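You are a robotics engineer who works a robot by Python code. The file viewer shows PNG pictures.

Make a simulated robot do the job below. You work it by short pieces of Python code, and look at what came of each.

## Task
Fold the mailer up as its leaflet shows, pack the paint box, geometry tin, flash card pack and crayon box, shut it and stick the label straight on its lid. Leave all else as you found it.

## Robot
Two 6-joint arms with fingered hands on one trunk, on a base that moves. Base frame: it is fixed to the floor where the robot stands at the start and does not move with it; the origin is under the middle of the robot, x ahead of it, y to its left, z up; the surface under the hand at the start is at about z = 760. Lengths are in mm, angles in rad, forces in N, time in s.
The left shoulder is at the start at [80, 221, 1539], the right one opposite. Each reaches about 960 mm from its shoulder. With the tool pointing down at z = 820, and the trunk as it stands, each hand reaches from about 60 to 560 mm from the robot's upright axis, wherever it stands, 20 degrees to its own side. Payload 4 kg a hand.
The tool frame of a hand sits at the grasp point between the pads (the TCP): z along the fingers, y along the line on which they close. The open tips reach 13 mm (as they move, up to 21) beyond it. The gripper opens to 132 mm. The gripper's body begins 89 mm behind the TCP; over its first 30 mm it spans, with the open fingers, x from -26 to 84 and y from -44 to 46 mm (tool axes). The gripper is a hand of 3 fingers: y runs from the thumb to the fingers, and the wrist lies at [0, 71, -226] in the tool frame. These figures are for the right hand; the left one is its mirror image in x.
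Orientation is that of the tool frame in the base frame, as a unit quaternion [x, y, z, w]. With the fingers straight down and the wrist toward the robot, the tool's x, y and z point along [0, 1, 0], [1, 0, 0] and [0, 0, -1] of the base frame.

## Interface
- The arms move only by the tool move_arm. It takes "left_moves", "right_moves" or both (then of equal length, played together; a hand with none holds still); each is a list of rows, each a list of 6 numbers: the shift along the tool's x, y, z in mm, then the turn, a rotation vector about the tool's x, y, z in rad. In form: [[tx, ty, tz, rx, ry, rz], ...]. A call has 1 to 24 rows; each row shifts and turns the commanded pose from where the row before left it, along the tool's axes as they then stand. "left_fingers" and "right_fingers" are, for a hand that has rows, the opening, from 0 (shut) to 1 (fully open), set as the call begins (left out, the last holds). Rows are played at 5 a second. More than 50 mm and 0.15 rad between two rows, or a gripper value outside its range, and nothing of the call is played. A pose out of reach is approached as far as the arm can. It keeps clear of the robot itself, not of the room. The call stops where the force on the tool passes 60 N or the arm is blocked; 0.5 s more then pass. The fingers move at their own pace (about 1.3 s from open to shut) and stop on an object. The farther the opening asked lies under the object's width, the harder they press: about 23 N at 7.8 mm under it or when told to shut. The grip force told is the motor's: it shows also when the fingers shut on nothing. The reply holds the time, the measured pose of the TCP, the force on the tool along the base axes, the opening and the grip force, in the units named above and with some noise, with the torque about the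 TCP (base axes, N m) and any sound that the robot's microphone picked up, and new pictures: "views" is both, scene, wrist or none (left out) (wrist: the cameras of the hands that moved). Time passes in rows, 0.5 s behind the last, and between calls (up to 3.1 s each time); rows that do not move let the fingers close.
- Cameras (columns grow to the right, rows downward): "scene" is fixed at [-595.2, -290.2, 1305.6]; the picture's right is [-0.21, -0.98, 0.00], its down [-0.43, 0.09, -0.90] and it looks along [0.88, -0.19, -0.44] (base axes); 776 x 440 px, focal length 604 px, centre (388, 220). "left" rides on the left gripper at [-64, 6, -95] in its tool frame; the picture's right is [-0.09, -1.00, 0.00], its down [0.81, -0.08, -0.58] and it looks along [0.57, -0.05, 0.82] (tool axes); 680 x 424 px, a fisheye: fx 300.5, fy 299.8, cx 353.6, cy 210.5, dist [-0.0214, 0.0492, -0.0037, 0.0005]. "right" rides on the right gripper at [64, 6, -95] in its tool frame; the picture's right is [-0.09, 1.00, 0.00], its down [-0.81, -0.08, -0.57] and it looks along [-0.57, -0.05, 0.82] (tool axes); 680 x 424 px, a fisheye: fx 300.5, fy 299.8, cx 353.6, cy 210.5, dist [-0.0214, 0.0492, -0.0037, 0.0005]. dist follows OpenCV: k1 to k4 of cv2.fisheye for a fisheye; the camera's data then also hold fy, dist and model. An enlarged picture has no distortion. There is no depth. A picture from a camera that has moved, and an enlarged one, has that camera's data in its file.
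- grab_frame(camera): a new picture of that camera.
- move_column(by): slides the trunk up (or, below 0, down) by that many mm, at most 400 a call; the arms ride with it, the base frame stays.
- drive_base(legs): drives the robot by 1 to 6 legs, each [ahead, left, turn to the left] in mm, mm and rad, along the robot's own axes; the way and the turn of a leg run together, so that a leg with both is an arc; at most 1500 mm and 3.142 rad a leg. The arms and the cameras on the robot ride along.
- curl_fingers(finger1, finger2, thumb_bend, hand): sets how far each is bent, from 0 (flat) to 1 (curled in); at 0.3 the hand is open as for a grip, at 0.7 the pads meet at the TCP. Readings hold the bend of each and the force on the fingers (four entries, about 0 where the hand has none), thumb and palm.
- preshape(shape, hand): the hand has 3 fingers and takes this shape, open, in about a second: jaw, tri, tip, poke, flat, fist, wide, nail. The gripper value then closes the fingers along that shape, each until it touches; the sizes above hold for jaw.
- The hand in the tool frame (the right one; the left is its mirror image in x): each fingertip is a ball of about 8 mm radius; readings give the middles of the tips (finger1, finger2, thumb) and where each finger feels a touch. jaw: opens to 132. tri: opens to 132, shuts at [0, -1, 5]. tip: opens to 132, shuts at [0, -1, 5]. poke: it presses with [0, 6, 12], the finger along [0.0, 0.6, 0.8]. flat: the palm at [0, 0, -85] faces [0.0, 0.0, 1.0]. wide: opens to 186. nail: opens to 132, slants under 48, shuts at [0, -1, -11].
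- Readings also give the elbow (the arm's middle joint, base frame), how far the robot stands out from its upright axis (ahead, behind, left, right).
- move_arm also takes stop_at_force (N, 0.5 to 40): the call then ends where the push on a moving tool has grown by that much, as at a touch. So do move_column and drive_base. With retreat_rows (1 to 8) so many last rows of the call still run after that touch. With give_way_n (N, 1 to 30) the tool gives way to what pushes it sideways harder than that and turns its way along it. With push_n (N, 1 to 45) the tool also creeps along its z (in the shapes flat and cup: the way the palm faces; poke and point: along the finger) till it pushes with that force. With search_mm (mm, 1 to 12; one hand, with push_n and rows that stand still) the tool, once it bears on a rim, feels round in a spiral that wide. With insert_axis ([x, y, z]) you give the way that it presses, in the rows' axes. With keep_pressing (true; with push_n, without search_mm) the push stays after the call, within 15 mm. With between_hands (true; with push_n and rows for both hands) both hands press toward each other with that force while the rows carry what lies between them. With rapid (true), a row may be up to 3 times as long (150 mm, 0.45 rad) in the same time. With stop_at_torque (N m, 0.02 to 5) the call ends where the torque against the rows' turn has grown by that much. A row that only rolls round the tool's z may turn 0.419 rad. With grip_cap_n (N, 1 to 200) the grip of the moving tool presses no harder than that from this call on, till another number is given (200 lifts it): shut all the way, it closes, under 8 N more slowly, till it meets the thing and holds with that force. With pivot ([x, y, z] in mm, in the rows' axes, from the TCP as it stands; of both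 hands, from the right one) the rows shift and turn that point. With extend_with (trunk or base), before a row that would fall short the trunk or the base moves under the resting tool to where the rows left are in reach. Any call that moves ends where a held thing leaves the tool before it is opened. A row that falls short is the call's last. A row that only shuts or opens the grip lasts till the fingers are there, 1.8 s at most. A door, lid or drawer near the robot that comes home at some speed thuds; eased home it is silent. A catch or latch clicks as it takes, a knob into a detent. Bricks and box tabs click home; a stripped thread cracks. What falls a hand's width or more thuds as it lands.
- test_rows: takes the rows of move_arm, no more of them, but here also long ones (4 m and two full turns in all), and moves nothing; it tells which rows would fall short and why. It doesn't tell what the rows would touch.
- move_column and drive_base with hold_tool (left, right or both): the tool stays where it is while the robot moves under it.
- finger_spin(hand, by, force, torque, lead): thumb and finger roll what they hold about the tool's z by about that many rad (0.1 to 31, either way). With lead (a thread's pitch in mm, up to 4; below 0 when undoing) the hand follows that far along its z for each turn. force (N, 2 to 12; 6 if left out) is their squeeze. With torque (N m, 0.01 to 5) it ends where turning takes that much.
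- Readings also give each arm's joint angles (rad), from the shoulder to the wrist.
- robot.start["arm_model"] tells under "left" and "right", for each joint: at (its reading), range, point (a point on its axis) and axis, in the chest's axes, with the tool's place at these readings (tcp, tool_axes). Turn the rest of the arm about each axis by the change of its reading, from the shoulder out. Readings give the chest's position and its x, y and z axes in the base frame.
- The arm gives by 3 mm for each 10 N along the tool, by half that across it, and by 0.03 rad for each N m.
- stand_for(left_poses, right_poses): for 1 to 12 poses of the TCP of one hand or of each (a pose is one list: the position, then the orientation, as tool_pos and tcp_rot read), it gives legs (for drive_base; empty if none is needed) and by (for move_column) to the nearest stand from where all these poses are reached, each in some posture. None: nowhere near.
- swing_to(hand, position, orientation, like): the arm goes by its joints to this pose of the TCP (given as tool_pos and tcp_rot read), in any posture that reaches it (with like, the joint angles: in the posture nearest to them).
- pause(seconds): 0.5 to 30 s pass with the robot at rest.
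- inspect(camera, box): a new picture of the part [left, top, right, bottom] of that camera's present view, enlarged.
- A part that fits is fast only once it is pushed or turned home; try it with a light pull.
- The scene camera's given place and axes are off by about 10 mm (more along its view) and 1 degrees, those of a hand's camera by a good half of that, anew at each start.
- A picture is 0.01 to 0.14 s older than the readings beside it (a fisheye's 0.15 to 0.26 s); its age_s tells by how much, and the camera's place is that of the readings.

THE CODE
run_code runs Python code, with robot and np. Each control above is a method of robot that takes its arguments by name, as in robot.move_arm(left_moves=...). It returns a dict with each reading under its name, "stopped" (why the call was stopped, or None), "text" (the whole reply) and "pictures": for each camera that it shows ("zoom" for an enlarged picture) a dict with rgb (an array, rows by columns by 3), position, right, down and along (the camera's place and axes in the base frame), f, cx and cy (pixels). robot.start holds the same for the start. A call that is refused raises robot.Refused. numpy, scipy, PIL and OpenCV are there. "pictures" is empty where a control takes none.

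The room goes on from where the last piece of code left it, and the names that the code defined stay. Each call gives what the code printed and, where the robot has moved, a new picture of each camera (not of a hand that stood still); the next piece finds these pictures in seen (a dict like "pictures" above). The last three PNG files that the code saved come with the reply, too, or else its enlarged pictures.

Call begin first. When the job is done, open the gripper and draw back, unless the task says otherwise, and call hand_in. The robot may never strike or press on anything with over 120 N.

Request:
begin()

```text
The code runs in /workdir/runs/start0.
time_s: 0.0
left_tool_pos: [553.5, 124.1, 863.9]
left_tcp_rot: [0.707, 0.707, 0.0, -0.001]
left_ft_force: [0.0, 0.4, -0.8]
left_torque: [-0.02, -0.02, 0.0]
left_opening: 132.2
left_grip_force: 0.0
left_shape: jaw
left_bend: [0.3, 0.3, 0.3]
left_finger forces: [0.0, 0.0, 0.0, 0.0, 0.0, 0.1]
left_fingertips: [[-11.8, 73.4, 5.3], [12.2, 73.8, 4.5], [0.2, -75.3, 3.7]]
left_joint angles: [-0.176, 0.609, 0.0, 0.583, 0.119, -1.878, 0.171]
left_elbow: [323.2, 177.0, 1252.3]
right_tool_pos: [505.8, -341.3, 863.7]
right_tcp_rot: [0.707, 0.707, -0.001, -0.001]
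right_ft_force: [-0.1, 0.3, 0.2]
right_torque: [-0.04, 0.01, 0.04]
right_opening: 131.6
right_grip_force: 0.0
right_shape: jaw
right_bend: [0.3, 0.3, 0.3]
right_finger forces: [0.1, 0.1, 0.1, 0.0, 0.1, 0.0]
right_fingertips: [[12.4, 74.3, 5.2], [-12.1, 73.5, 5.6], [0.3, -74.9, 4.3]]
right_joint angles: [0.236, 0.412, 0.0, 0.918, -0.166, -2.005, -0.253]
right_elbow: [259.8, -265.5, 1211.7]
trunk travel left (down, up): [-792.0, 48.0]
robot x, y, heading: [0.6, 0.3, 0.0]
stands out: [684.0, 290.0, 303.0, 388.0]
chest position: [5.3, -1.1, 1537.9]
chest axes: [[1.0, 0.0, -0.0031], [0.0, 1.0, 0.0006], [0.0031, -0.0006, 1.0]]
at 0 s; pictures: scene, right, left
```

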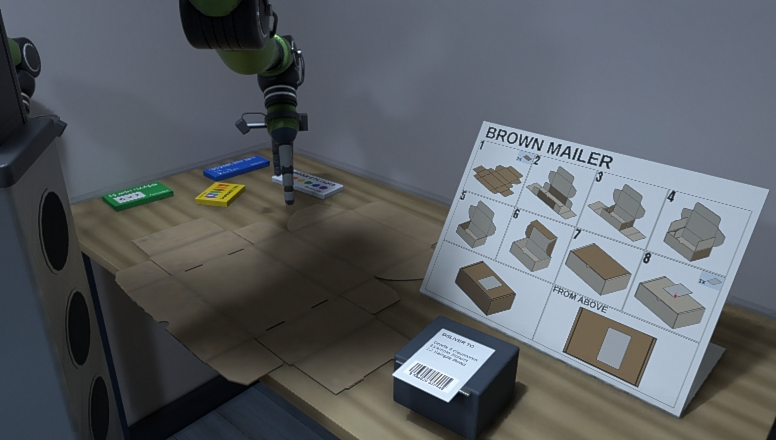

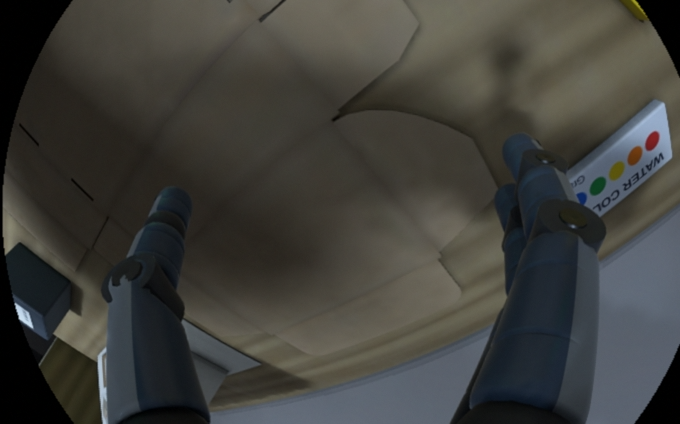

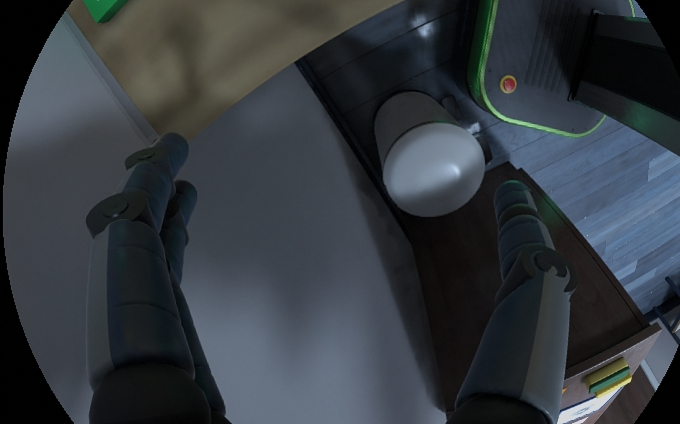

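```python
from PIL import Image
import os
print(os.getcwd())
def save(p,name):
    Image.fromarray(p['rgb']).save(name)
r=robot.inspect(camera='scene',box=[420,110,776,420])
save(r['pictures']['zoom'],'leaf.png')
print(r['pictures']['zoom']['rgb'].shape)
r=robot.inspect(camera='scene',box=[455,135,615,235])
save(r['pictures']['zoom'],'leaf1.png')
r=robot.inspect(camera='scene',box=[580,165,750,275])
save(r['pictures']['zoom'],'leaf2.png')
print(robot.start.keys())
print(robot.start['arm_model'])
```

```text
/workdir/runs/start0
(440, 776, 3)
dict_keys(['stopped', 'text', 'time_s', 'left_tool_pos', 'left_tcp_rot', 'left_ft_force', 'left_torque', 'left_opening', 'left_grip_force', 'left_shape', 'left_bend', 'left_finger forces', 'left_fingertips', 'left_joint angles', 'left_elbow', 'right_tool_pos', 'right_tcp_rot', 'right_ft_force', 'right_torque', 'right_opening', 'right_grip_force', 'right_shape', 'right_bend', 'right_finger forces', 'right_fingertips', 'right_joint angles', 'right_elbow', 'trunk travel left (down, up)', 'robot x, y, heading', 'stands out', 'chest position', 'chest axes', 'pictures', 'arm_model'])
{'left': {'at': [-0.17645, 0.60947, 0.0, 0.58242, 0.11833, -1.8785, 0.17174], 'range': [[-1.8675, 1.8675], [-1.15192, 2.16421], [0.0, 0.0], [0.03491, 2.56563], [-2.86234, 2.86234], [-2.00713, 2.00713], [-3.00197, 3.00197]], 'point': [[74.9, 221.8, 103.9], [75.3, 221.7, 0.2], [138.9, 210.4, -91.8], [318.1, 178.4, -284.7], [404.6, 163.0, -360.2], [617.6, 125.0, -445.5], [572.9, 125.0, -499.4]], 'axis': [[-0.0031, 0.0006, 1.0], [-0.1756, -0.9845, 0.0], [0.0, 0.0, 0.0], [-0.1756, -0.9845, 0.0], [-0.9158, 0.1633, 0.3669], [-0.1317, -0.9852, 0.1098], [0.639, 0.0003, 0.7692]], 'slides': [False, False, False, False, False, False, False], 'tcp': [548.0, 124.9, -671.5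], 'tool_axes': [[0.0002, 1.0, -0.0006], [1.0, -0.0002, 0.0049], [0.0049, -0.0006, -1.0]]}, 'right': {'at': [0.23632, 0.41137, 0.0, 0.91752, -0.16633, -2.00591, -0.25325], 'range': [[-1.8675, 1.8675], [-1.15192, 2.16421], [0.0, 0.0], [0.03491, 2.56563], [-2.86234, 2.86234], [-2.00713, 2.00713], [-3.00197, 3.00197]], 'point': [[74.9, -219.9, 104.1], [75.3, -219.9, 0.5], [119.3, -230.5, -102.5], [255.9, -263.4, -327.4], [350.5, -286.1, -390.2], [570.2, -339.0, -445.2], [525.5, -339.1, -499.1]], 'axis': [[0.0031, -0.0006, -1.0], [-0.2341, -0.9722, -0.0002], [0.0, 0.0, 0.0], [-0.2341, -0.9722, -0.0002], [0.9447, -0.2274, -0.2365], [-0.1928, -0.968, 0.1606], [-0.6389, -0.0004, -0.7693]], 'slides': [False, False, False, False, False, False, False], 'tcp': [500.7, -339.2, -671.2], 'tool_axes': [[0.0, 1.0, -0.0005], [1.0, 0.0, 0.0051], [0.0051, -0.0005, -1.0]]}}
at 0 s; pictures: leaf.png, leaf1.png, leaf2.png
```

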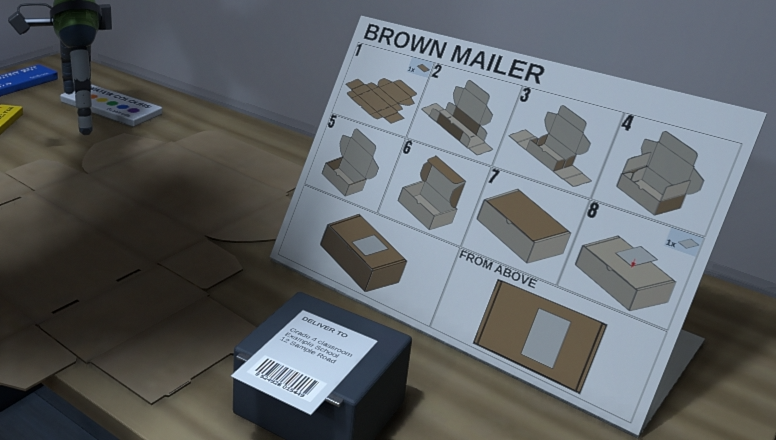

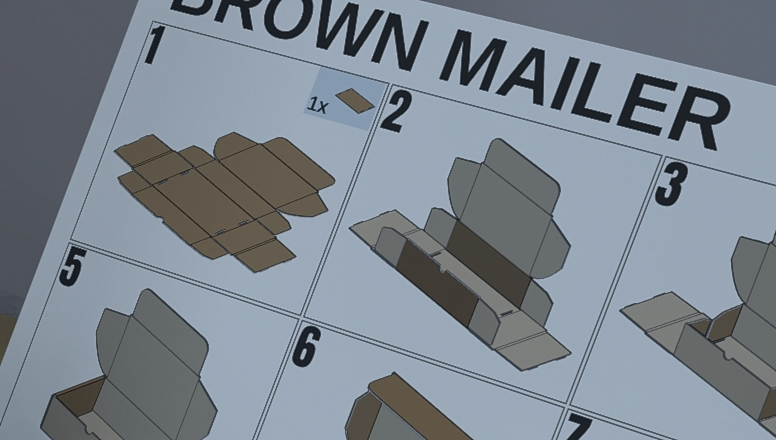

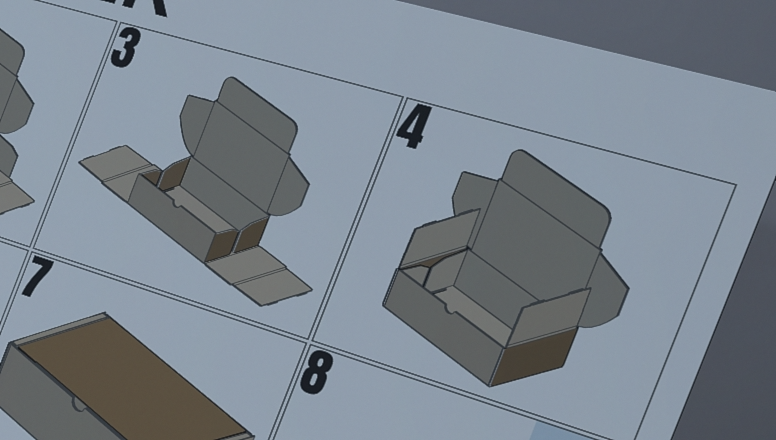

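```python
r=robot.inspect(camera='scene',box=[440,190,570,280])
save(r['pictures']['zoom'],'leaf1.png')
r=robot.inspect(camera='scene',box=[555,230,725,330])
save(r['pictures']['zoom'],'leaf2.png')
r=robot.inspect(camera='scene',box=[430,250,680,400])
save(r['pictures']['zoom'],'leaf3.png')
```

```text
at 0 s; pictures: leaf1.png, leaf2.png, leaf3.png
```

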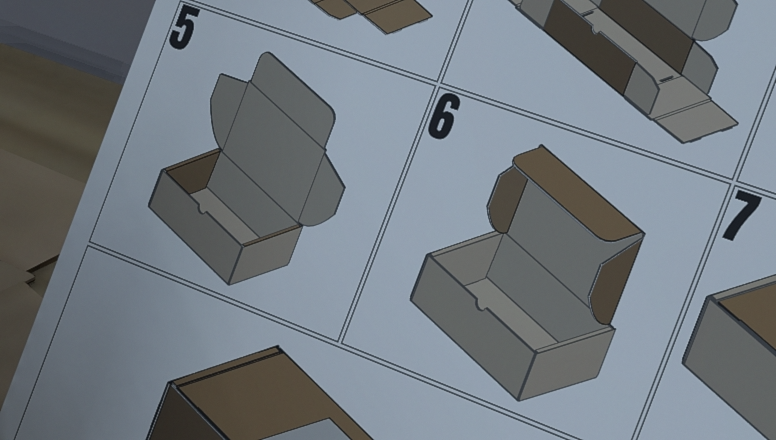

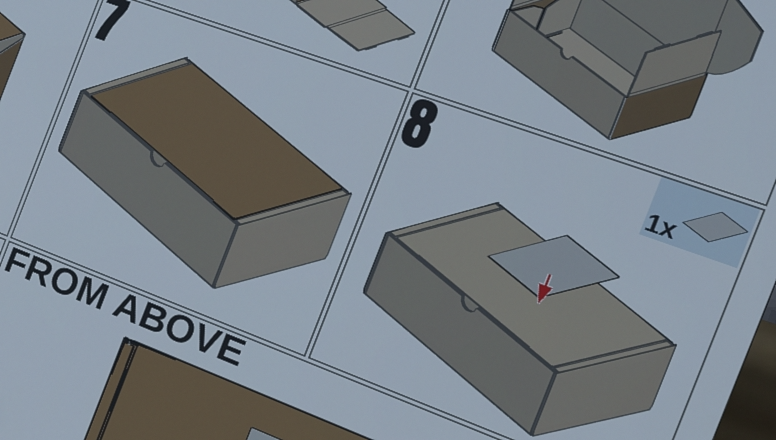

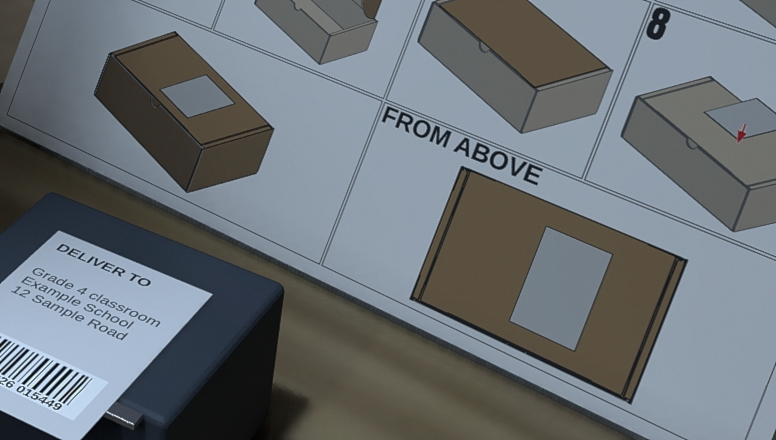

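```python
def gam(rgb,g=0.6):
    return (255*(rgb/255.)**g).astype(np.uint8)
def saveg(p,name,g=0.6):
    Image.fromarray(gam(p['rgb'],g)).save(name)
r=robot.inspect(camera='scene',box=[100,185,460,400])
saveg(r['pictures']['zoom'],'a1.png')
r=robot.inspect(camera='scene',box=[90,130,360,240])
saveg(r['pictures']['zoom'],'a2.png',0.8)
r=robot.inspect(camera='scene',box=[360,305,560,440])
saveg(r['pictures']['zoom'],'a3.png',0.7)
print({k:v for k,v in r['pictures']['zoom'].items() if k!='rgb'})
print({k:v for k,v in robot.start['pictures']['right'].items() if k!='rgb'})
```

```text
{'position': array([-595.2, -290.2, 1305.6]), 'right': array([-0.2063, -0.9785,  0.    ]), 'down': array([-0.4303,  0.0907, -0.8981]), 'along': array([ 0.8788, -0.1853, -0.4397]), 'f': 1970.0, 'cx': 153.3, 'cy': -277.0, 'age_s': 0.023}
{'position': array([ 512.6, -277.5,  959.3]), 'right': array([ 0.9957, -0.0926, -0.0015]), 'down': array([-0.0748, -0.8146,  0.5752]), 'along': array([-0.0545, -0.5725, -0.8181]), 'f': 300.5, 'cx': 353.6, 'cy': 210.5, 'fy': 299.8, 'dist': array([-0.0214,  0.0492, -0.0037,  0.0005]), 'model': 'fisheye', 'age_s': 0.222}
at 0 s; pictures: a1.png, a2.png, a3.png
```

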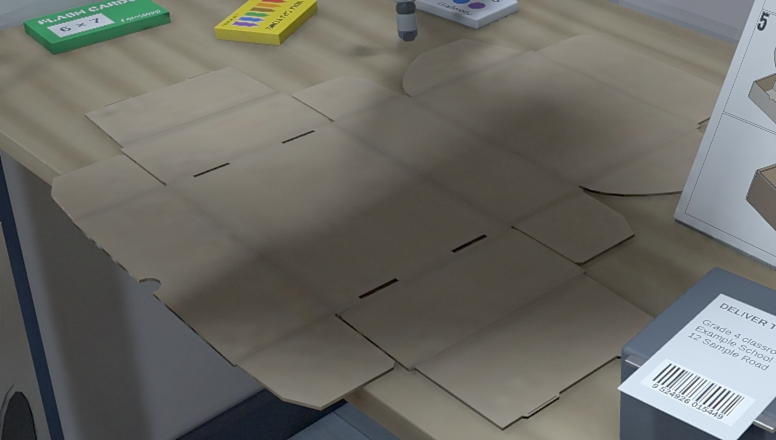

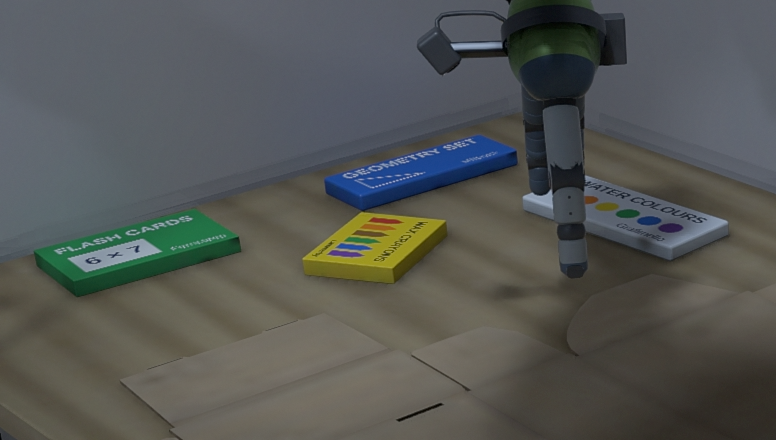

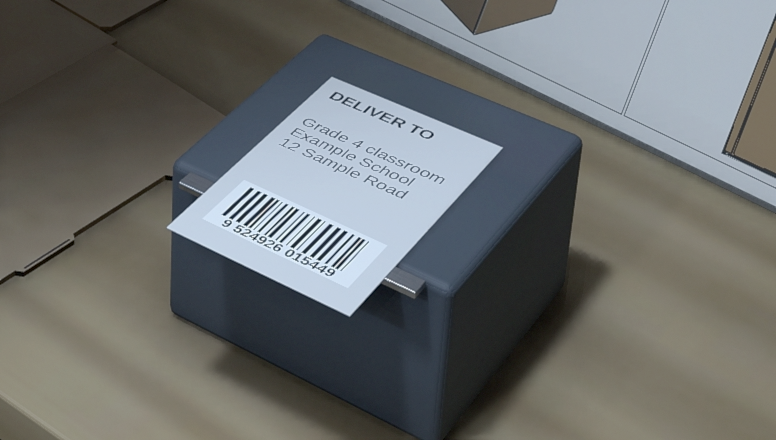

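```python
import cv2
from scipy.spatial.transform import Rotation as Rot
np.set_printoptions(precision=3,suppress=True,linewidth=150)
def camR(p): return np.array([p['right'],p['down'],p['along']])
def proj(p,P):
    P=np.atleast_2d(np.asarray(P,float))
    c=(P-np.asarray(p['position']))@camR(p).T
    if p.get('model')=='fisheye':
        r=np.hypot(c[:,0],c[:,1]); th=np.arctan2(r,c[:,2]); k=p['dist']
        td=th*(1+k[0]*th**2+k[1]*th**4+k[2]*th**6+k[3]*th**8)
        s=td/np.maximum(r,1e-9)
        return np.c_[p['cx']+p['f']*c[:,0]*s,p['cy']+p['fy']*c[:,1]*s]
    z=np.where(c[:,2]>1,c[:,2],np.nan)
    return np.c_[p['cx']+p['f']*c[:,0]/z,p['cy']+p['f']*c[:,1]/z]
def ray(p,u,v):
    if p.get('model')=='fisheye':
        x=(u-p['cx'])/p['f'];y=(v-p['cy'])/p['fy'];td=np.hypot(x,y);th=td;k=p['dist']
        for i in range(30):
            th=td/(1+k[0]*th**2+k[1]*th**4+k[2]*th**6+k[3]*th**8)
        s=np.sin(th)/max(td,1e-9)
        c=np.array([x*s,y*s,np.cos(th)])
    else:
        c=np.array([(u-p['cx'])/p['f'],(v-p['cy'])/p['f'],1.])
    d=camR(p).T@c
    return d/np.linalg.norm(d)
def hit(p,u,v,z=760):
    d=ray(p,u,v);o=np.asarray(p['position'])
    return o+d*(z-o[2])/d[2]
def ortho(p,x0,x1,y0,y1,z=760,s=1.0,g=0.6,grid=50,name=None):
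    # picture: up = +x, left = +y
    xs=np.arange(x1,x0,-1/s);ys=np.arange(y1,y0,-1/s)
    X,Y=np.meshgrid(xs,ys,indexing='ij')
    uv=proj(p,np.c_[X.ravel(),Y.ravel(),np.full(X.size,z)])
    uv=np.nan_to_num(uv,nan=-1).astype(np.float32)
    im=cv2.remap(gam(p['rgb'],g),uv[:,0].reshape(X.shape),uv[:,1].reshape(X.shape),cv2.INTER_CUBIC)
    im=np.ascontiguousarray(im)
    if grid:
        for x in np.arange(np.ceil(x0/grid)*grid,x1,grid):
            r=int(round((x1-x)*s)); cv2.putText(im,str(int(x)),(2,r+4),cv2.FONT_HERSHEY_SIMPLEX,0.4,(255,255,0),1)
            for y in np.arange(np.ceil(y0/grid)*grid,y1,grid):
                c=int(round((y1-y)*s)); cv2.drawMarker(im,(c,r),(0,255,255),cv2.MARKER_CROSS,5,1)
        for y in np.arange(np.ceil(y0/grid)*grid,y1,grid):
            c=int(round((y1-y)*s)); cv2.putText(im,str(int(y)),(c-15,12),cv2.FONT_HERSHEY_SIMPLEX,0.4,(255,255,0),1)
    if name: Image.fromarray(im).save(name)
    return im
S0=robot.start['pictures']['scene']
ortho(S0,50,900,-1000,200,name='o1.png',s=1.0,grid=100)
ortho(robot.start['pictures']['right'],50,900,-1000,200,name='o2.png',s=1.0,grid=100);
```

```text
at 0 s; pictures: o1.png, o2.png
```

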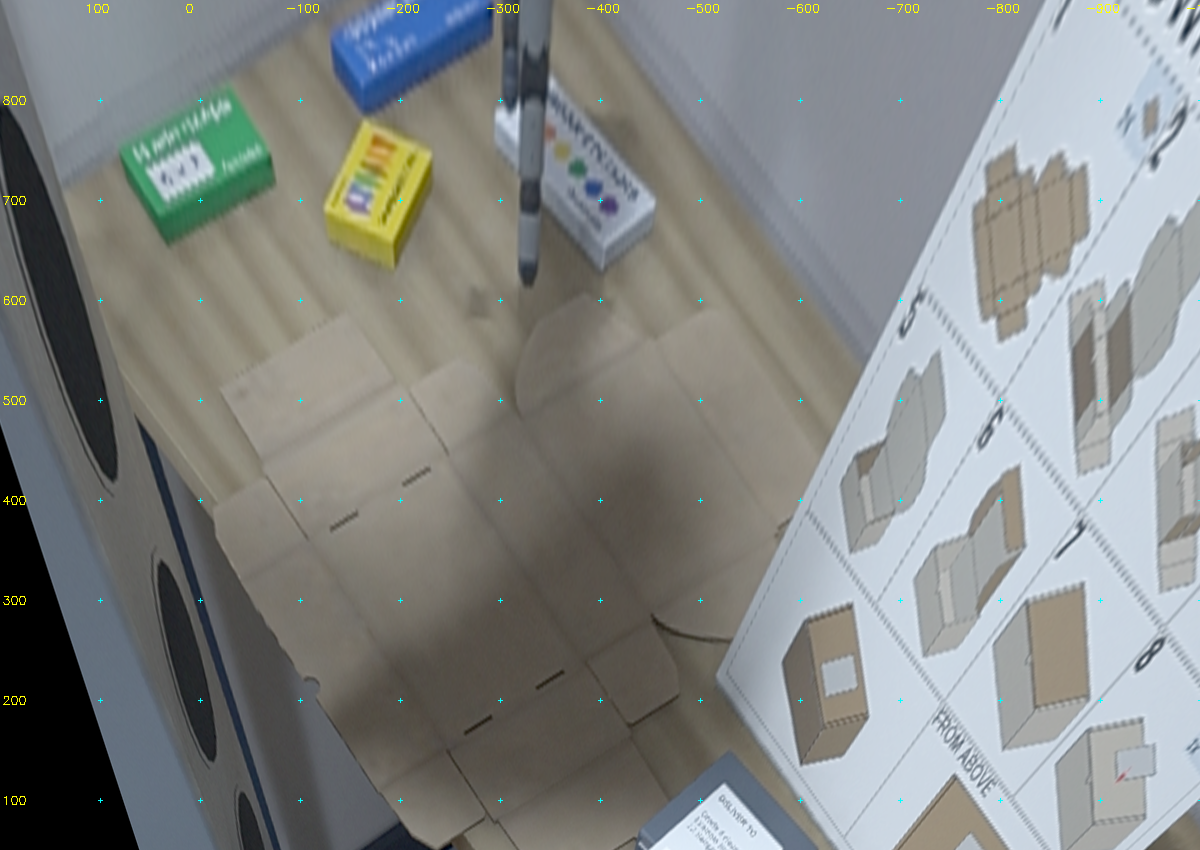

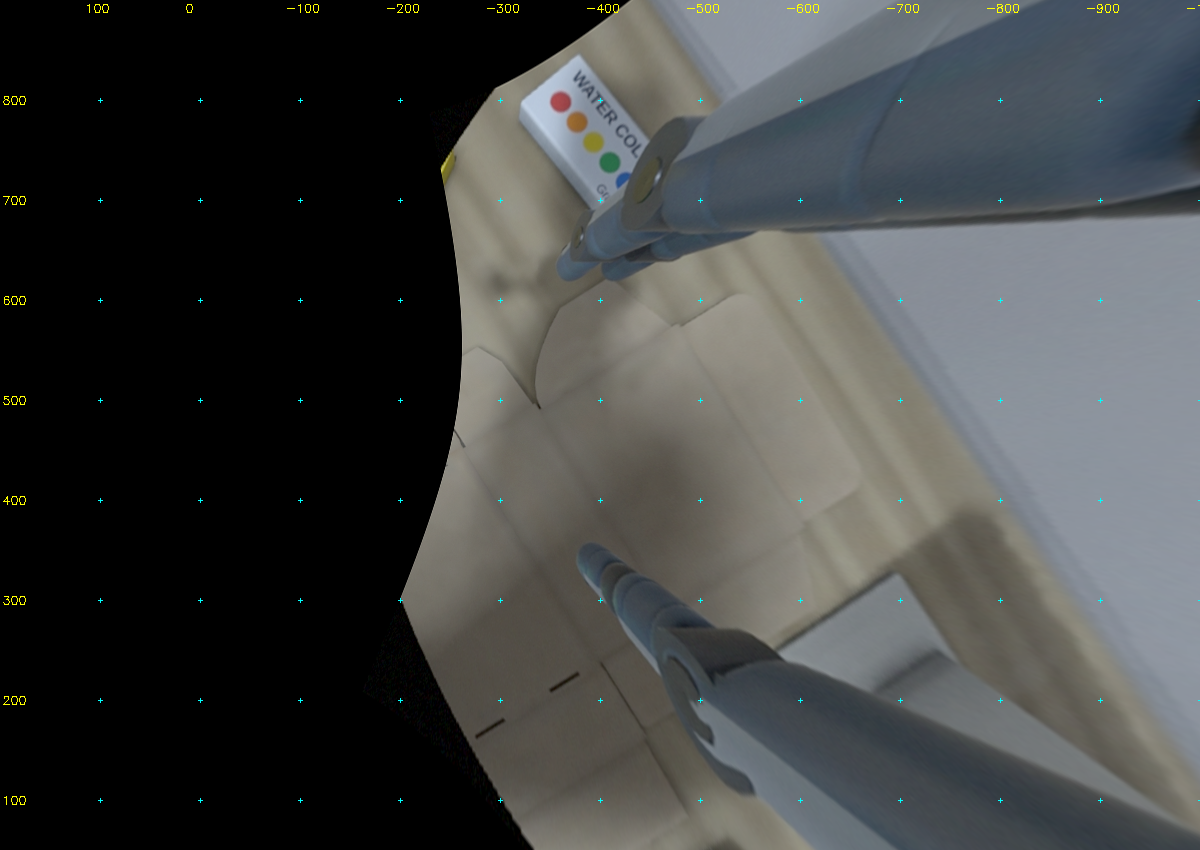

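```python
import time
L0=robot.start['pictures']['left']
ortho(L0,-600,1200,-600,1200,z=0,name='o1.png',s=0.45,grid=200)
ortho(S0,-500,1000,-1100,400,name='o2.png',s=0.6,grid=100);
saveg(S0,'o3.png',0.5)
```

```text
at 0 s; pictures: o1.png, o2.png, o3.png
```

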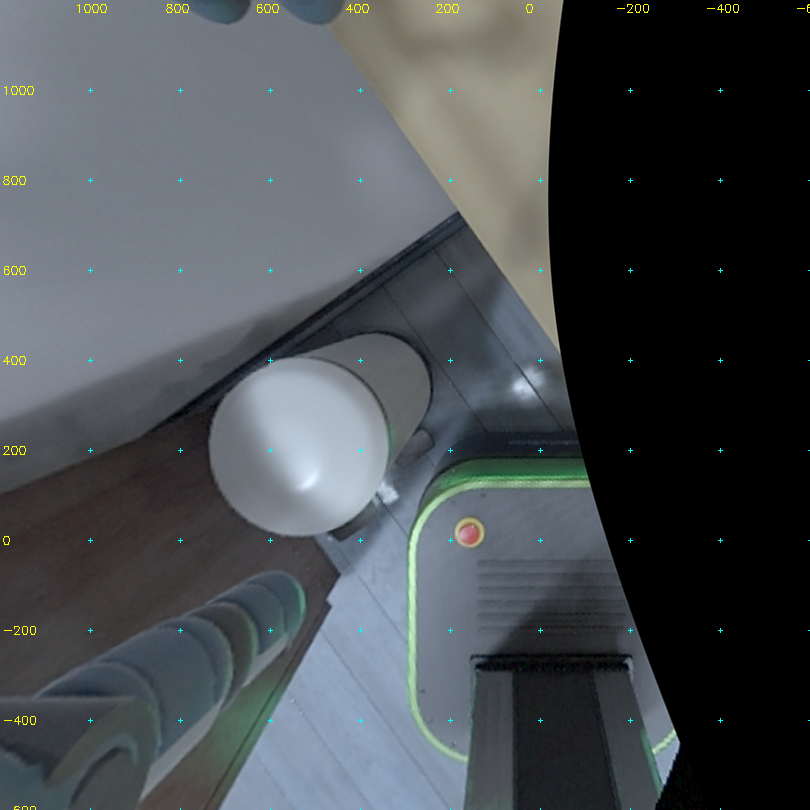

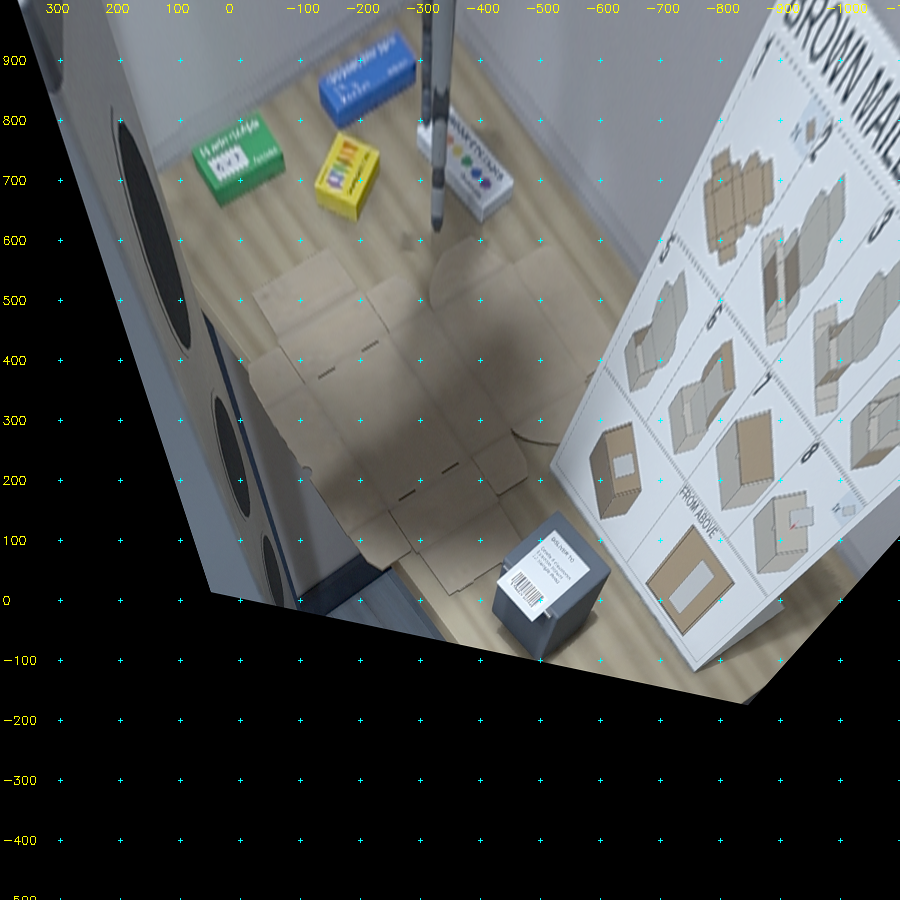

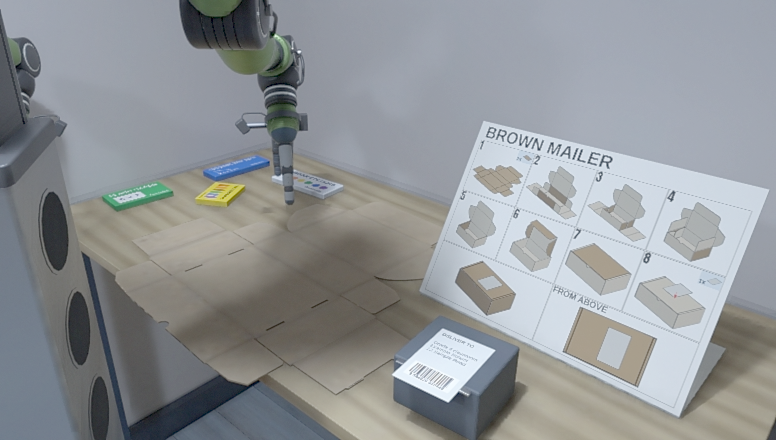

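```python
lib=r'''
import numpy as np, cv2, time
from PIL import Image
from scipy.spatial.transform import Rotation as Rot, Slerp
from scipy.optimize import least_squares
AM=robot.start['arm_model']
JI=[0,1,3,4,5,6]
def fk(hand,q,full=False):
    m=AM[hand];R=np.eye(3);t=np.zeros(3);pts=[];axs=[]
    for i in JI:
        a=np.array(m['axis'][i]);a=a/np.linalg.norm(a);p=np.array(m['point'][i])
        pts.append(R@p+t);axs.append(R@a)
        Ri=Rot.from_rotvec(a*(q[i]-m['at'][i])).as_matrix()
        t=R@(p-Ri@p)+t;R=R@Ri
    P=R@np.array(m['tcp'])+t;A=R@np.array(m['tool_axes']).T
    if full: return P,A,np.array(pts),np.array(axs)
    return P,A
ST=dict(robot.start)
def upd(r):
    for k,v in r.items():
        if k not in('pictures',): ST[k]=v
    return r
def chest():
    return np.array(ST['chest position']),np.array(ST['chest axes']).T
def ik(hand,P,R,q0=None,ch=None):
    c,C=ch if ch is not None else chest()
    Pc=C.T@(np.asarray(P)-c);Rc=C.T@R
    q=np.array(ST[hand+'_joint angles'] if q0 is None else q0,float)
    rg=np.array(AM[hand]['range'])
    for it in range(80):
        p,A,pts,axs=fk(hand,q,True)
        e=np.r_[Pc-p,300*Rot.from_matrix(Rc@A.T).as_rotvec()]
        if np.linalg.norm(e)<0.3: break
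        J=np.r_[np.cross(axs,p-pts).T,300*axs.T]
        dq=np.linalg.solve(J.T@J+25*np.eye(6),J.T@e)
        m=np.abs(dq).max()
        if m>0.3: dq*=0.3/m
        q[JI]+=dq
        q=np.clip(q,rg[:,0],rg[:,1])
    marg=np.minimum(q-rg[:,0],rg[:,1]-q)[JI].min()
    return q,np.linalg.norm(e),marg
def pose(hand):
    return np.array(ST[hand+'_tool_pos'],float),Rot.from_quat(ST[hand+'_tcp_rot']).as_matrix()
def Rz(a): return Rot.from_rotvec([0,0,a]).as_matrix()
def Ry(a): return Rot.from_rotvec([0,a,0]).as_matrix()
def Rx(a): return Rot.from_rotvec([a,0,0]).as_matrix()
RD=np.array([[0,1,0],[1,0,0],[0,0,-1.]]).T
D=np.pi/180
'''
open('lib1.py','w').write(lib);exec(lib)
for h in('left','right'):
    p,A=fk(h,ST[h+'_joint angles']);c,C=chest();print(C@p+c,pose(h)[0])
# reach with the tool down for several yaws
for yaw in(0,45,90,135,180,-45,-90,-135):
    out=[]
    for x in(250,350,450,550,650,750):
        q0=np.array(ST['right_joint angles']);q0[6]=np.clip(q0[6]+yaw*D,-2.9,2.9)
        best=None
        for q6 in(-2.5,-1.2,0,1.2,2.5):
            q0[6]=q6
            q,e,m=ik('right',[x,-50,780],Rz(yaw*D)@RD,q0)
            if best is None or e<best[1]-0.5: best=(q,e,m)
        out.append('%5.0f/%.2f'%(best[1],best[2]))
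    print(yaw,out,best[0])
```

```text
[551.258 124.189 864.66 ] [553.5 124.1 863.9]
[ 504.746 -339.896  865.277] [ 505.8 -341.3  863.7]
0 ['    0/0.21', '    0/0.19', '    0/0.34', '   55/0.29', '  125/0.22', '  203/0.00'] [-0.224  0.94   0.     0.035  0.11  -1.635  0.139]
45 ['    0/0.10', '    0/0.14', '    0/0.34', '   55/0.00', '  113/0.30', '  197/0.00'] [-0.295  0.937  0.     0.035 -0.239 -1.574 -0.414]
90 ['    0/0.21', '    0/0.32', '    0/0.47', '   32/0.30', '   96/0.39', '  171/0.00'] [-0.345  0.912  0.     0.035 -0.559 -1.25  -0.975]
135 ['    0/0.54', '    0/0.71', '    0/0.85', '    0/0.48', '   65/0.00', '  143/0.34'] [-0.343  0.709  0.     0.378 -0.596 -0.855 -1.745]
180 ['    0/0.78', '    0/0.94', '    0/0.73', '    0/0.65', '   52/0.03', '  111/0.01'] [-0.278  0.842  0.     0.042 -0.196 -0.211 -2.751]
-45 ['    0/0.55', '    0/0.46', '    0/0.50', '   34/0.00', '   95/0.47', '  180/0.41'] [-0.166  0.721  0.     0.451  0.451 -1.599  0.825]
-90 ['    0/0.78', '    0/0.94', '    0/0.90', '    0/0.39', '   72/0.00', '  146/0.43'] [-0.149  0.679  0.     0.463  0.621 -1.08   1.506]
-135 ['   39/0.00', '    0/0.38', '    0/0.60', '    0/0.78', '   37/0.47', '  124/0.46'] [-0.192  0.628  0.     0.49   0.34  -0.524  2.415]
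at 0 s; pictures: none, as the robot has not moved
```

```python
lib=r'''
CMD={h:pose(h) for h in('left','right')}
def sync(h=None):
    for k in([h] if h else('left','right')): CMD[k]=pose(k)
def nsteps(a,b,step,astep):
    d=np.linalg.norm(b[0]-a[0]);an=np.linalg.norm(Rot.from_matrix(a[1].T@b[1]).as_rotvec())
    return max(1,int(np.ceil(d/step-1e-6)),int(np.ceil(an/astep-1e-6)))
def interp(a,b,n):
    rv=Rot.from_matrix(a[1].T@b[1]).as_rotvec()
    return [(a[0]+(b[0]-a[0])*k/n,a[1]@Rot.from_rotvec(rv*k/n).as_matrix()) for k in range(1,n+1)]
def torows(a,ps):
    rows=[]
    for b in ps:
        rows.append([float(x) for x in np.r_[a[1].T@(b[0]-a[0]),Rot.from_matrix(a[1].T@b[1]).as_rotvec()]]);a=b
    return rows
def plan(ways,step=40,astep=0.12):
    n=max(len(w) for w in ways.values());out={h:[] for h in ways};cur={h:CMD[h] for h in ways}
    for i in range(n):
        tg={}
        for h,w in ways.items():
            t=w[min(i,len(w)-1)]
            tg[h]=(np.array(t[0],float),cur[h][1] if t[1] is None else t[1])
        k=max(nsteps(cur[h],tg[h],step,astep) for h in ways)
        for h in ways: out[h]+=interp(cur[h],tg[h],k);cur[h]=tg[h]
    return out
def check(h,ps,verbose=False):
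    q=np.array(ST[h+'_joint angles']);worst=0;mm=9;jump=0
    for P,R in ps:
        q2,e,m=ik(h,P,R,q);worst=max(worst,e);mm=min(mm,m);jump=max(jump,np.abs(q2-q).max());q=q2
        if verbose: print(P,q,round(e,1),round(m,2))
    return worst,mm,jump,q
def play(ps,fing=None,views='none',force=False,**kw):
    for h in ps:
        w,m,j,q=check(h,ps[h])
        if w>3 and not force: raise Exception('unreachable %s err %.1f q %s'%(h,w,q))
    n=len(next(iter(ps.values())));r=None
    for i in range(0,n,24):
        a=dict(kw)
        for h in ps:
            a[h+'_moves']=torows(CMD[h],ps[h][i:i+24])
            if fing and h in fing and i==0: a[h+'_fingers']=float(fing[h])
        if i+24>=n and views!='none': a['views']=views
        r=upd(robot.move_arm(**a))
        if r['stopped']:
            print('STOP:',r['stopped'])
            for h in ps: sync(h)
            return r
        for h in ps: CMD[h]=ps[h][min(i+24,n)-1]
    return r
def mv(ways,step=40,astep=0.12,**kw):
    return play(plan(ways,step,astep),**kw)
'''
open('lib2.py','w').write(lib);exec(lib)
r=mv({'right':[([450,-280,1000],RD),([330,-160,1020],RD)],'left':[([480,150,1000],RD),([330,200,1020],RD)]})
print(r['text'])
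```

```text
Traceback (most recent call last):
  File "code7", line 55, in <module>
    r=mv({'right':[([450,-280,1000],RD),([330,-160,1020],RD)],'left':[([480,150,1000],RD),([330,200,1020],RD)]})
Exception: unreachable right err 324.4 q [-0.122 -0.095  0.     2.265  0.281 -2.007  0.364]
at 0 s; pictures: none, as the robot has not moved
```

```python
lib=r'''
def ik(hand,P,R,q0=None,ch=None):
    c,C=ch if ch is not None else chest()
    Pc=C.T@(np.asarray(P)-c);Rc=C.T@R
    q=np.array(ST[hand+'_joint angles'] if q0 is None else q0,float)
    rg=np.array(AM[hand]['range']);lo=rg[JI,0];hi=rg[JI,1]
    for it in range(40):
        p,A,pts,axs=fk(hand,q,True)
        e=np.r_[Pc-p,300*Rot.from_matrix(Rc@A.T).as_rotvec()]
        if np.linalg.norm(e)<0.3: break
        J=np.r_[np.cross(axs,p-pts).T,300*axs.T]
        for k in range(3):
            dq=np.linalg.solve(J.T@J+25*np.eye(6),J.T@e)
            bad=((q[JI]<=lo+1e-6)&(dq<0))|((q[JI]>=hi-1e-6)&(dq>0))
            if not bad.any(): break
            J[:,bad]=0
        m=np.abs(dq).max()
        if m<1e-4: break
        if m>0.3: dq*=0.3/m
        q[JI]+=dq
        q=np.clip(q,rg[:,0],rg[:,1])
    marg=np.minimum(q-rg[:,0],rg[:,1]-q)[JI].min()
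    return q,np.linalg.norm(e),marg
'''
open('lib3.py','w').write(lib);exec(lib)
R30=Ry(-35*D)@RD
print(R30[:,2])
r=mv({'right':[([470,-290,980],Ry(-20*D)@RD),([380,-150,1000],R30)],'left':[([500,150,980],Ry(-20*D)@RD),([380,200,1000],R30)]})
print(r['text'])
```

```text
[ 0.574  0.    -0.819]
Traceback (most recent call last):
  File "code8", line 29, in <module>
    r=mv({'right':[([470,-290,980],Ry(-20*D)@RD),([380,-150,1000],R30)],'left':[([500,150,980],Ry(-20*D)@RD),([380,200,1000],R30)]})
Exception: unreachable right err 38.3 q [-0.302 -0.374  0.     2.202  0.027 -1.911  0.31 ]
at 0 s; pictures: none, as the robot has not moved
```

```python
ps=plan({'right':[([470,-290,980],Ry(-20*D)@RD),([380,-150,1000],R30)]})
check('right',ps['right'],True)
R45=Ry(-50*D)@RD
ps=plan({'right':[([520,-290,960],Ry(-30*D)@RD),([430,-130,980],R45)]})
check('right',ps['right'],True)
print(robot.test_rows(right_moves=torows(CMD['right'],ps['right']))['text'])
```

```text
[ 496.85  -328.475  892.775] [ 0.23   0.296  0.     1.146 -0.146 -2.007 -0.258] 20.2 0.0
[ 487.9  -315.65  921.85] [ 0.219  0.159  0.     1.406 -0.122 -2.007 -0.253] 32.5 0.0
[ 478.95  -302.825  950.925] [ 0.205  0.045  0.     1.626 -0.095 -2.007 -0.237] 37.6 0.0
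[ 470. -290.  980.] [ 0.187 -0.048  0.     1.811 -0.069 -2.007 -0.212] 38.3 0.0
[ 452. -262.  984.] [ 0.12  -0.128  0.     1.918 -0.038 -2.007 -0.134] 29.5 0.0
[ 434. -234.  988.] [ 0.041 -0.196  0.     2.01  -0.011 -2.007 -0.045] 19.1 0.0
[ 416. -206.  992.] [-0.053 -0.253  0.     2.089  0.011 -2.007  0.057] 7.4 0.0
[ 398. -178.  996.] [-0.165 -0.31   0.     2.153  0.025 -1.981  0.174] 0.0 0.03
[ 380. -150. 1000.] [-0.302 -0.374  0.     2.202  0.027 -1.911  0.31 ] 0.0 0.1
[ 508.64 -331.04  882.96] [ 0.228  0.321  0.     1.114 -0.141 -2.007 -0.252] 5.6 0.0
[ 511.48 -320.78  902.22] [ 0.218  0.23   0.     1.31  -0.113 -2.007 -0.242] 5.9 0.0
[ 514.32 -310.52  921.48] [ 0.205  0.158  0.     1.475 -0.084 -2.007 -0.226] 1.1 0.0
[ 517.16 -300.26  940.74] [ 0.191  0.094  0.     1.609 -0.057 -1.977 -0.206] 0.0 0.03
[ 520. -290.  960.] [ 0.176  0.034  0.     1.723 -0.033 -1.929 -0.185] 0.0 0.08
[ 502. -258.  964.] [ 0.104 -0.067  0.     1.833 -0.011 -1.871 -0.107] 0.0 0.14
[ 484. -226.  968.] [ 0.015 -0.161  0.     1.923 -0.001 -1.796 -0.015] 0.0 0.21
[ 466. -194.  972.] [-0.094 -0.248  0.     1.993 -0.003 -1.71   0.094] 0.0 0.3
[ 448. -162.  976.] [-0.228 -0.323  0.     2.043 -0.024 -1.618  0.226] 0.1 0.39
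[ 430. -130.  980.] [-0.389 -0.381  0.     2.072 -0.066 -1.529  0.387] 0.1 0.48
right hand would fall short: row 1, 2 (row 1: joint 5 at its end (1 is at the shoulder); short by 16.0 mm and 0.07 rad; another posture of the arm reaches the last pose; with extend_with the robot looks for a place from which the rows are in reach)
right fingertips at the last pose, as now bent (base frame): [[480.0, -116.0, 1035.0], [480.0, -140.0, 1035.0], [384.0, -128.0, 921.0]]
at 0 s; pictures: scene
```

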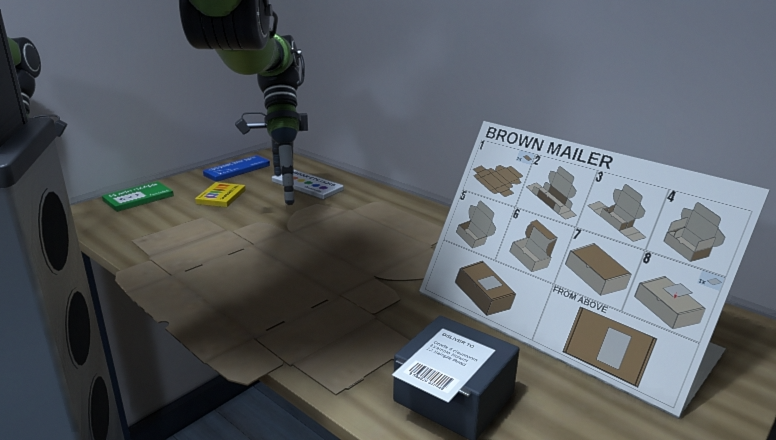

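```python
r=mv({'right':[([510,-330,885],Ry(-15*D)@RD),([500,-270,950],Ry(-35*D)@RD),([420,-130,980],R45)],
      'left':[([550,124,885],Ry(-15*D)@RD),([520,150,950],Ry(-35*D)@RD),([420,150,980],R45)]})
print(r['text'])
```

```text
time_s: 2.9
left_tool_pos: [418.0, 151.6, 981.9]
left_tcp_rot: [0.641, 0.639, 0.299, 0.302]
left_ft_force: [-0.1, -0.3, -0.9]
left_torque: [0.03, 0.01, -0.01]
left_opening: 132.2
left_grip_force: 0.1
left_shape: jaw
left_bend: [0.3, 0.3, 0.3]
left_finger forces: [0.1, 0.0, 0.0, 0.0, 0.1, 0.0]
left_fingertips: [[-11.8, 73.4, 5.3], [12.2, 73.8, 4.5], [0.2, -75.3, 3.7]]
left_joint angles: [-0.318, -0.436, 0.0, 2.11, -0.052, -1.504, 0.316]
left_elbow: [-37.8, 262.7, 1181.8]
right_tool_pos: [418.2, -127.8, 981.8]
right_tcp_rot: [0.64, 0.641, 0.298, 0.301]
right_ft_force: [-0.2, -0.1, 0.3]
right_torque: [0.01, 0.02, 0.01]
right_opening: 131.6
right_grip_force: 0.1
right_shape: jaw
right_bend: [0.3, 0.3, 0.3]
right_finger forces: [0.1, 0.0, 0.1, 0.0, 0.1, 0.0]
right_fingertips: [[12.4, 74.3, 5.2], [-12.1, 73.5, 5.6], [0.3, -74.9, 4.3]]
right_joint angles: [-0.421, -0.41, 0.0, 2.094, -0.075, -1.522, 0.417]
right_elbow: [-25.8, -267.7, 1181.6]
left joints allow a turn about the tool's z of: [3.316, -2.269]
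right joints allow a turn about the tool's z of: [2.269, -3.491]
trunk travel left (down, up): [-792.0, 48.0]
robot x, y, heading: [0.6, 0.3, 0.0]
stands out: [480.0, 290.0, 323.0, 335.0]
chest position: [0.5, -0.0, 1539.3]
chest axes: [[1.0, -0.0001, -0.0004], [0.0001, 1.0, 0.0], [0.0004, 0.0, 1.0]]
at 3 s; pictures: scene, right, left
```

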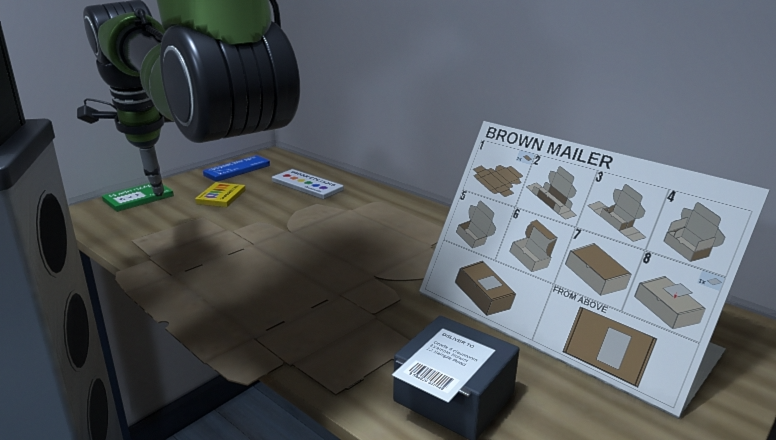

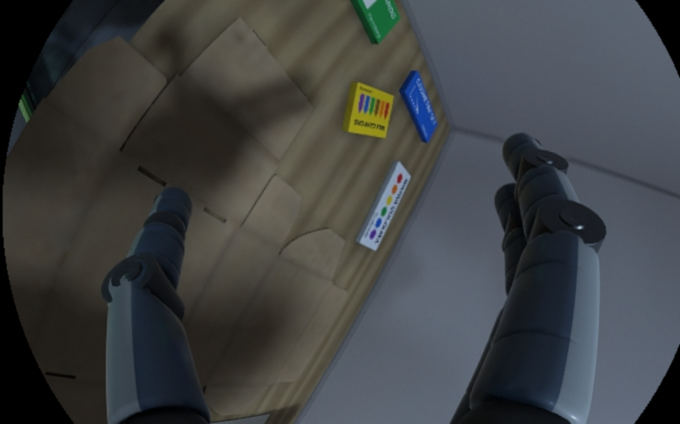

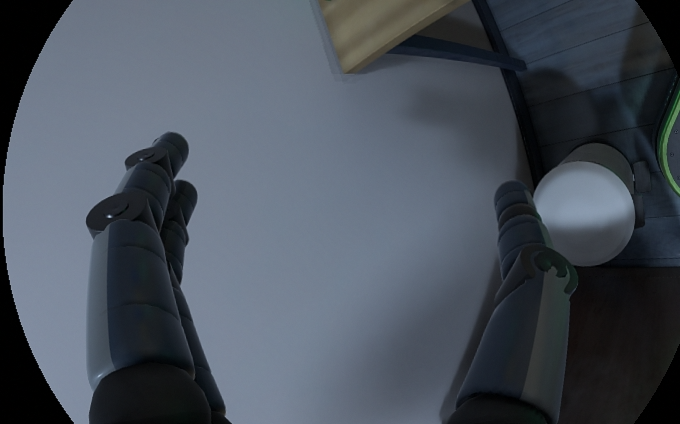

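```python
PICS=[S0,robot.start['pictures']['right'],seen['right'],seen['scene']]
r=upd(robot.drive_base(legs=[[0,0,-0.95]]));sync()
print(r['text'])
```

```text
time_s: 5.5
left_tool_pos: [368.1, -248.7, 981.8]
left_tcp_rot: [0.861, 0.282, 0.13, 0.402]
left_ft_force: [-0.7, -0.3, 0.4]
left_torque: [0.01, 0.01, 0.02]
left_opening: 132.2
left_grip_force: 0.0
left_shape: jaw
left_bend: [0.3, 0.3, 0.3]
left_finger forces: [0.0, 0.1, 0.0, 0.0, 0.0, 0.1]
left_fingertips: [[-11.8, 73.4, 5.3], [12.2, 73.8, 4.5], [0.2, -75.3, 3.7]]
left_joint angles: [-0.318, -0.436, 0.0, 2.11, -0.052, -1.504, 0.316]
left_elbow: [187.6, 181.8, 1185.9]
right_tool_pos: [142.6, -413.6, 981.9]
right_tcp_rot: [0.861, 0.282, 0.132, 0.403]
right_ft_force: [0.1, -0.5, -0.1]
right_torque: [0.01, 0.0, -0.02]
right_opening: 131.6
right_grip_force: 0.1
right_shape: jaw
right_bend: [0.3, 0.3, 0.3]
right_finger forces: [0.0, 0.1, 0.1, 0.0, 0.0, 0.0]
right_fingertips: [[12.4, 74.3, 5.2], [-12.1, 73.5, 5.6], [0.3, -74.9, 4.3]]
right_joint angles: [-0.417, -0.41, 0.0, 2.094, -0.073, -1.522, 0.412]
right_elbow: [-231.5, -137.5, 1180.7]
trunk travel left (down, up): [-792.0, 48.0]
robot x, y, heading: [-0.9, -0.2, -0.942]
stands out: [481.0, 290.0, 323.0, 334.0]
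chest position: [-0.8, -1.1, 1538.8]
chest axes: [[0.5896, -0.8077, -0.0006], [0.8077, 0.5896, 0.0003], [0.0001, -0.0006, 1.0]]
at 6 s; pictures: scene, right, left
```

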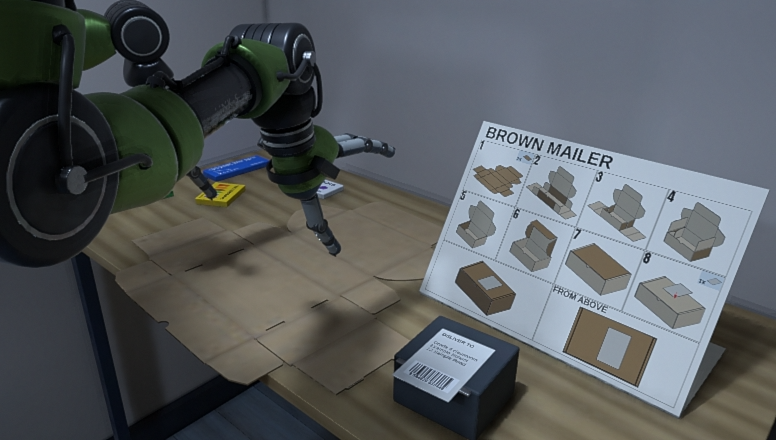

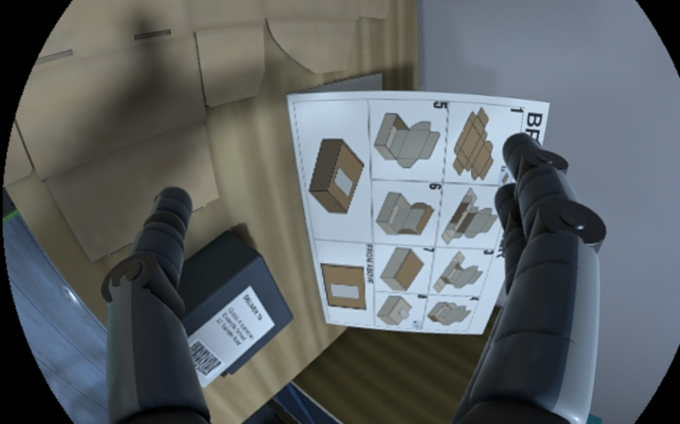

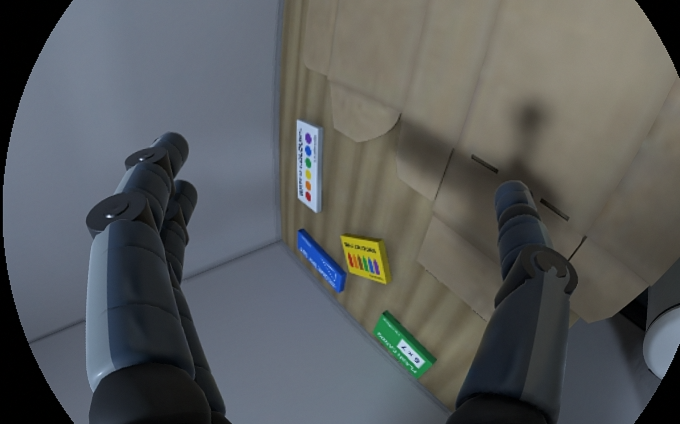

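```python
lib=r'''
TH=-0.95;WB=Rz(TH).T   # base -> table frame
def pose(hand):
    return WB@np.array(ST[hand+'_tool_pos'],float),WB@Rot.from_quat(ST[hand+'_tcp_rot']).as_matrix()
def chest():
    return WB@np.array(ST['chest position']),WB@np.array(ST['chest axes']).T
CAL={'left':np.zeros(6),'right':np.zeros(6),'scene':np.zeros(6)}
def wp(p):
    p=dict(p)
    for k in('position','right','down','along'): p[k]=WB@np.asarray(p[k],float)
    return p
def frc(h): return WB@np.array(ST[h+'_ft_force'])
def show(*hs):
    for h in hs or('left','right'):
        P,R=pose(h)
        print(h,'P',P.round(1),'z',R[:,2].round(2),'y',R[:,1].round(2),'F',frc(h).round(1),'open',ST[h+'_opening'],'grip',ST[h+'_grip_force'],'ff',ST[h+'_finger forces'],'q',np.round(ST[h+'_joint angles'],2)[JI])
    for l in ST['text'].split('\n'):
        if any(w in l.lower() for w in('sound','click','thud','heard','short','touch')): print('  !',l)
def Rzy(z,y):
    z=np.array(z,float);z/=np.linalg.norm(z);y=np.array(y,float);y-=z*(y@z);y/=np.linalg.norm(y)
    return np.array([np.cross(y,z),y,z]).T
'''
open('lib4.py','w').write(lib);exec(lib);sync()
show()
RR=Ry(-25*D)@Rx(35*D)@RD;RL=Ry(-25*D)@Rx(-35*D)@RD
print(RR[:,2],RR@[-0.57,-0.05,0.82],RL@[0.57,-0.05,0.82])
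ps=plan({'right':[([430,-60,980],RR)],'left':[([430,260,980],RL)]})
for h in ps: print(check(h,ps[h]))
r=play(ps);show()
```

```text
left P [416.4 154.8 981.8] z [ 0.77  0.01 -0.64] y [0.64 0.01 0.77] F [-0.2 -0.7  0.4] open 132.2 grip 0.0 ff [0.0, 0.1, 0.0, 0.0, 0.0, 0.1] q [-0.32 -0.44  2.11 -0.05 -1.5   0.32]
right P [ 419.4 -124.6  981.9] z [ 0.77  0.01 -0.64] y [0.64 0.01 0.77] F [ 0.5 -0.2 -0.1] open 131.6 grip 0.1 ff [0.0, 0.1, 0.1, 0.0, 0.0, 0.0] q [-0.42 -0.41  2.09 -0.07 -1.52  0.41]
[ 0.346  0.574 -0.742] [ 0.377  0.003 -0.926] [ 0.377 -0.003 -0.926]
(np.float64(0.024902662364180397), np.float64(0.023065888622431308), np.float64(0.11557752725619397), array([-0.082, -0.115,  0.   ,  1.838,  0.535, -1.984, -0.092]))
(np.float64(49.44917510509872), np.float64(0.0), np.float64(0.21323505806918863), array([ 0.436, -0.072,  0.   ,  1.704,  0.333, -2.007, -0.684]))
Traceback (most recent call last):
  File "code12", line 30, in <module>
    r=play(ps);show()
Exception: unreachable left err 49.4 q [ 0.436 -0.072  0.     1.704  0.333 -2.007 -0.684]
at 6 s; pictures: none, as the robot has not moved
```

```python
RR=Ry(-35*D)@Rx(35*D)@RD;RL=Ry(-35*D)@Rx(-35*D)@RD
ps=plan({'right':[([400,-40,980],RR)],'left':[([400,230,980],RL)]})
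for h in ps: print(check(h,ps[h]))
r=play(ps);show()
```

```text
(np.float64(0.011821825219477606), np.float64(0.2454127047398038), np.float64(0.11167659782815453), array([-0.175, -0.278,  0.   ,  1.968,  0.491, -1.762, -0.116]))
(np.float64(9.238985423523022), np.float64(0.0), np.float64(0.22721883266503884), array([ 0.448, -0.207,  0.   ,  1.892,  0.368, -2.007, -0.73 ]))
Traceback (most recent call last):
  File "code13", line 5, in <module>
    r=play(ps);show()
Exception: unreachable left err 9.2 q [ 0.448 -0.207  0.     1.892  0.368 -2.007 -0.73 ]
at 6 s; pictures: none, as the robot has not moved
```

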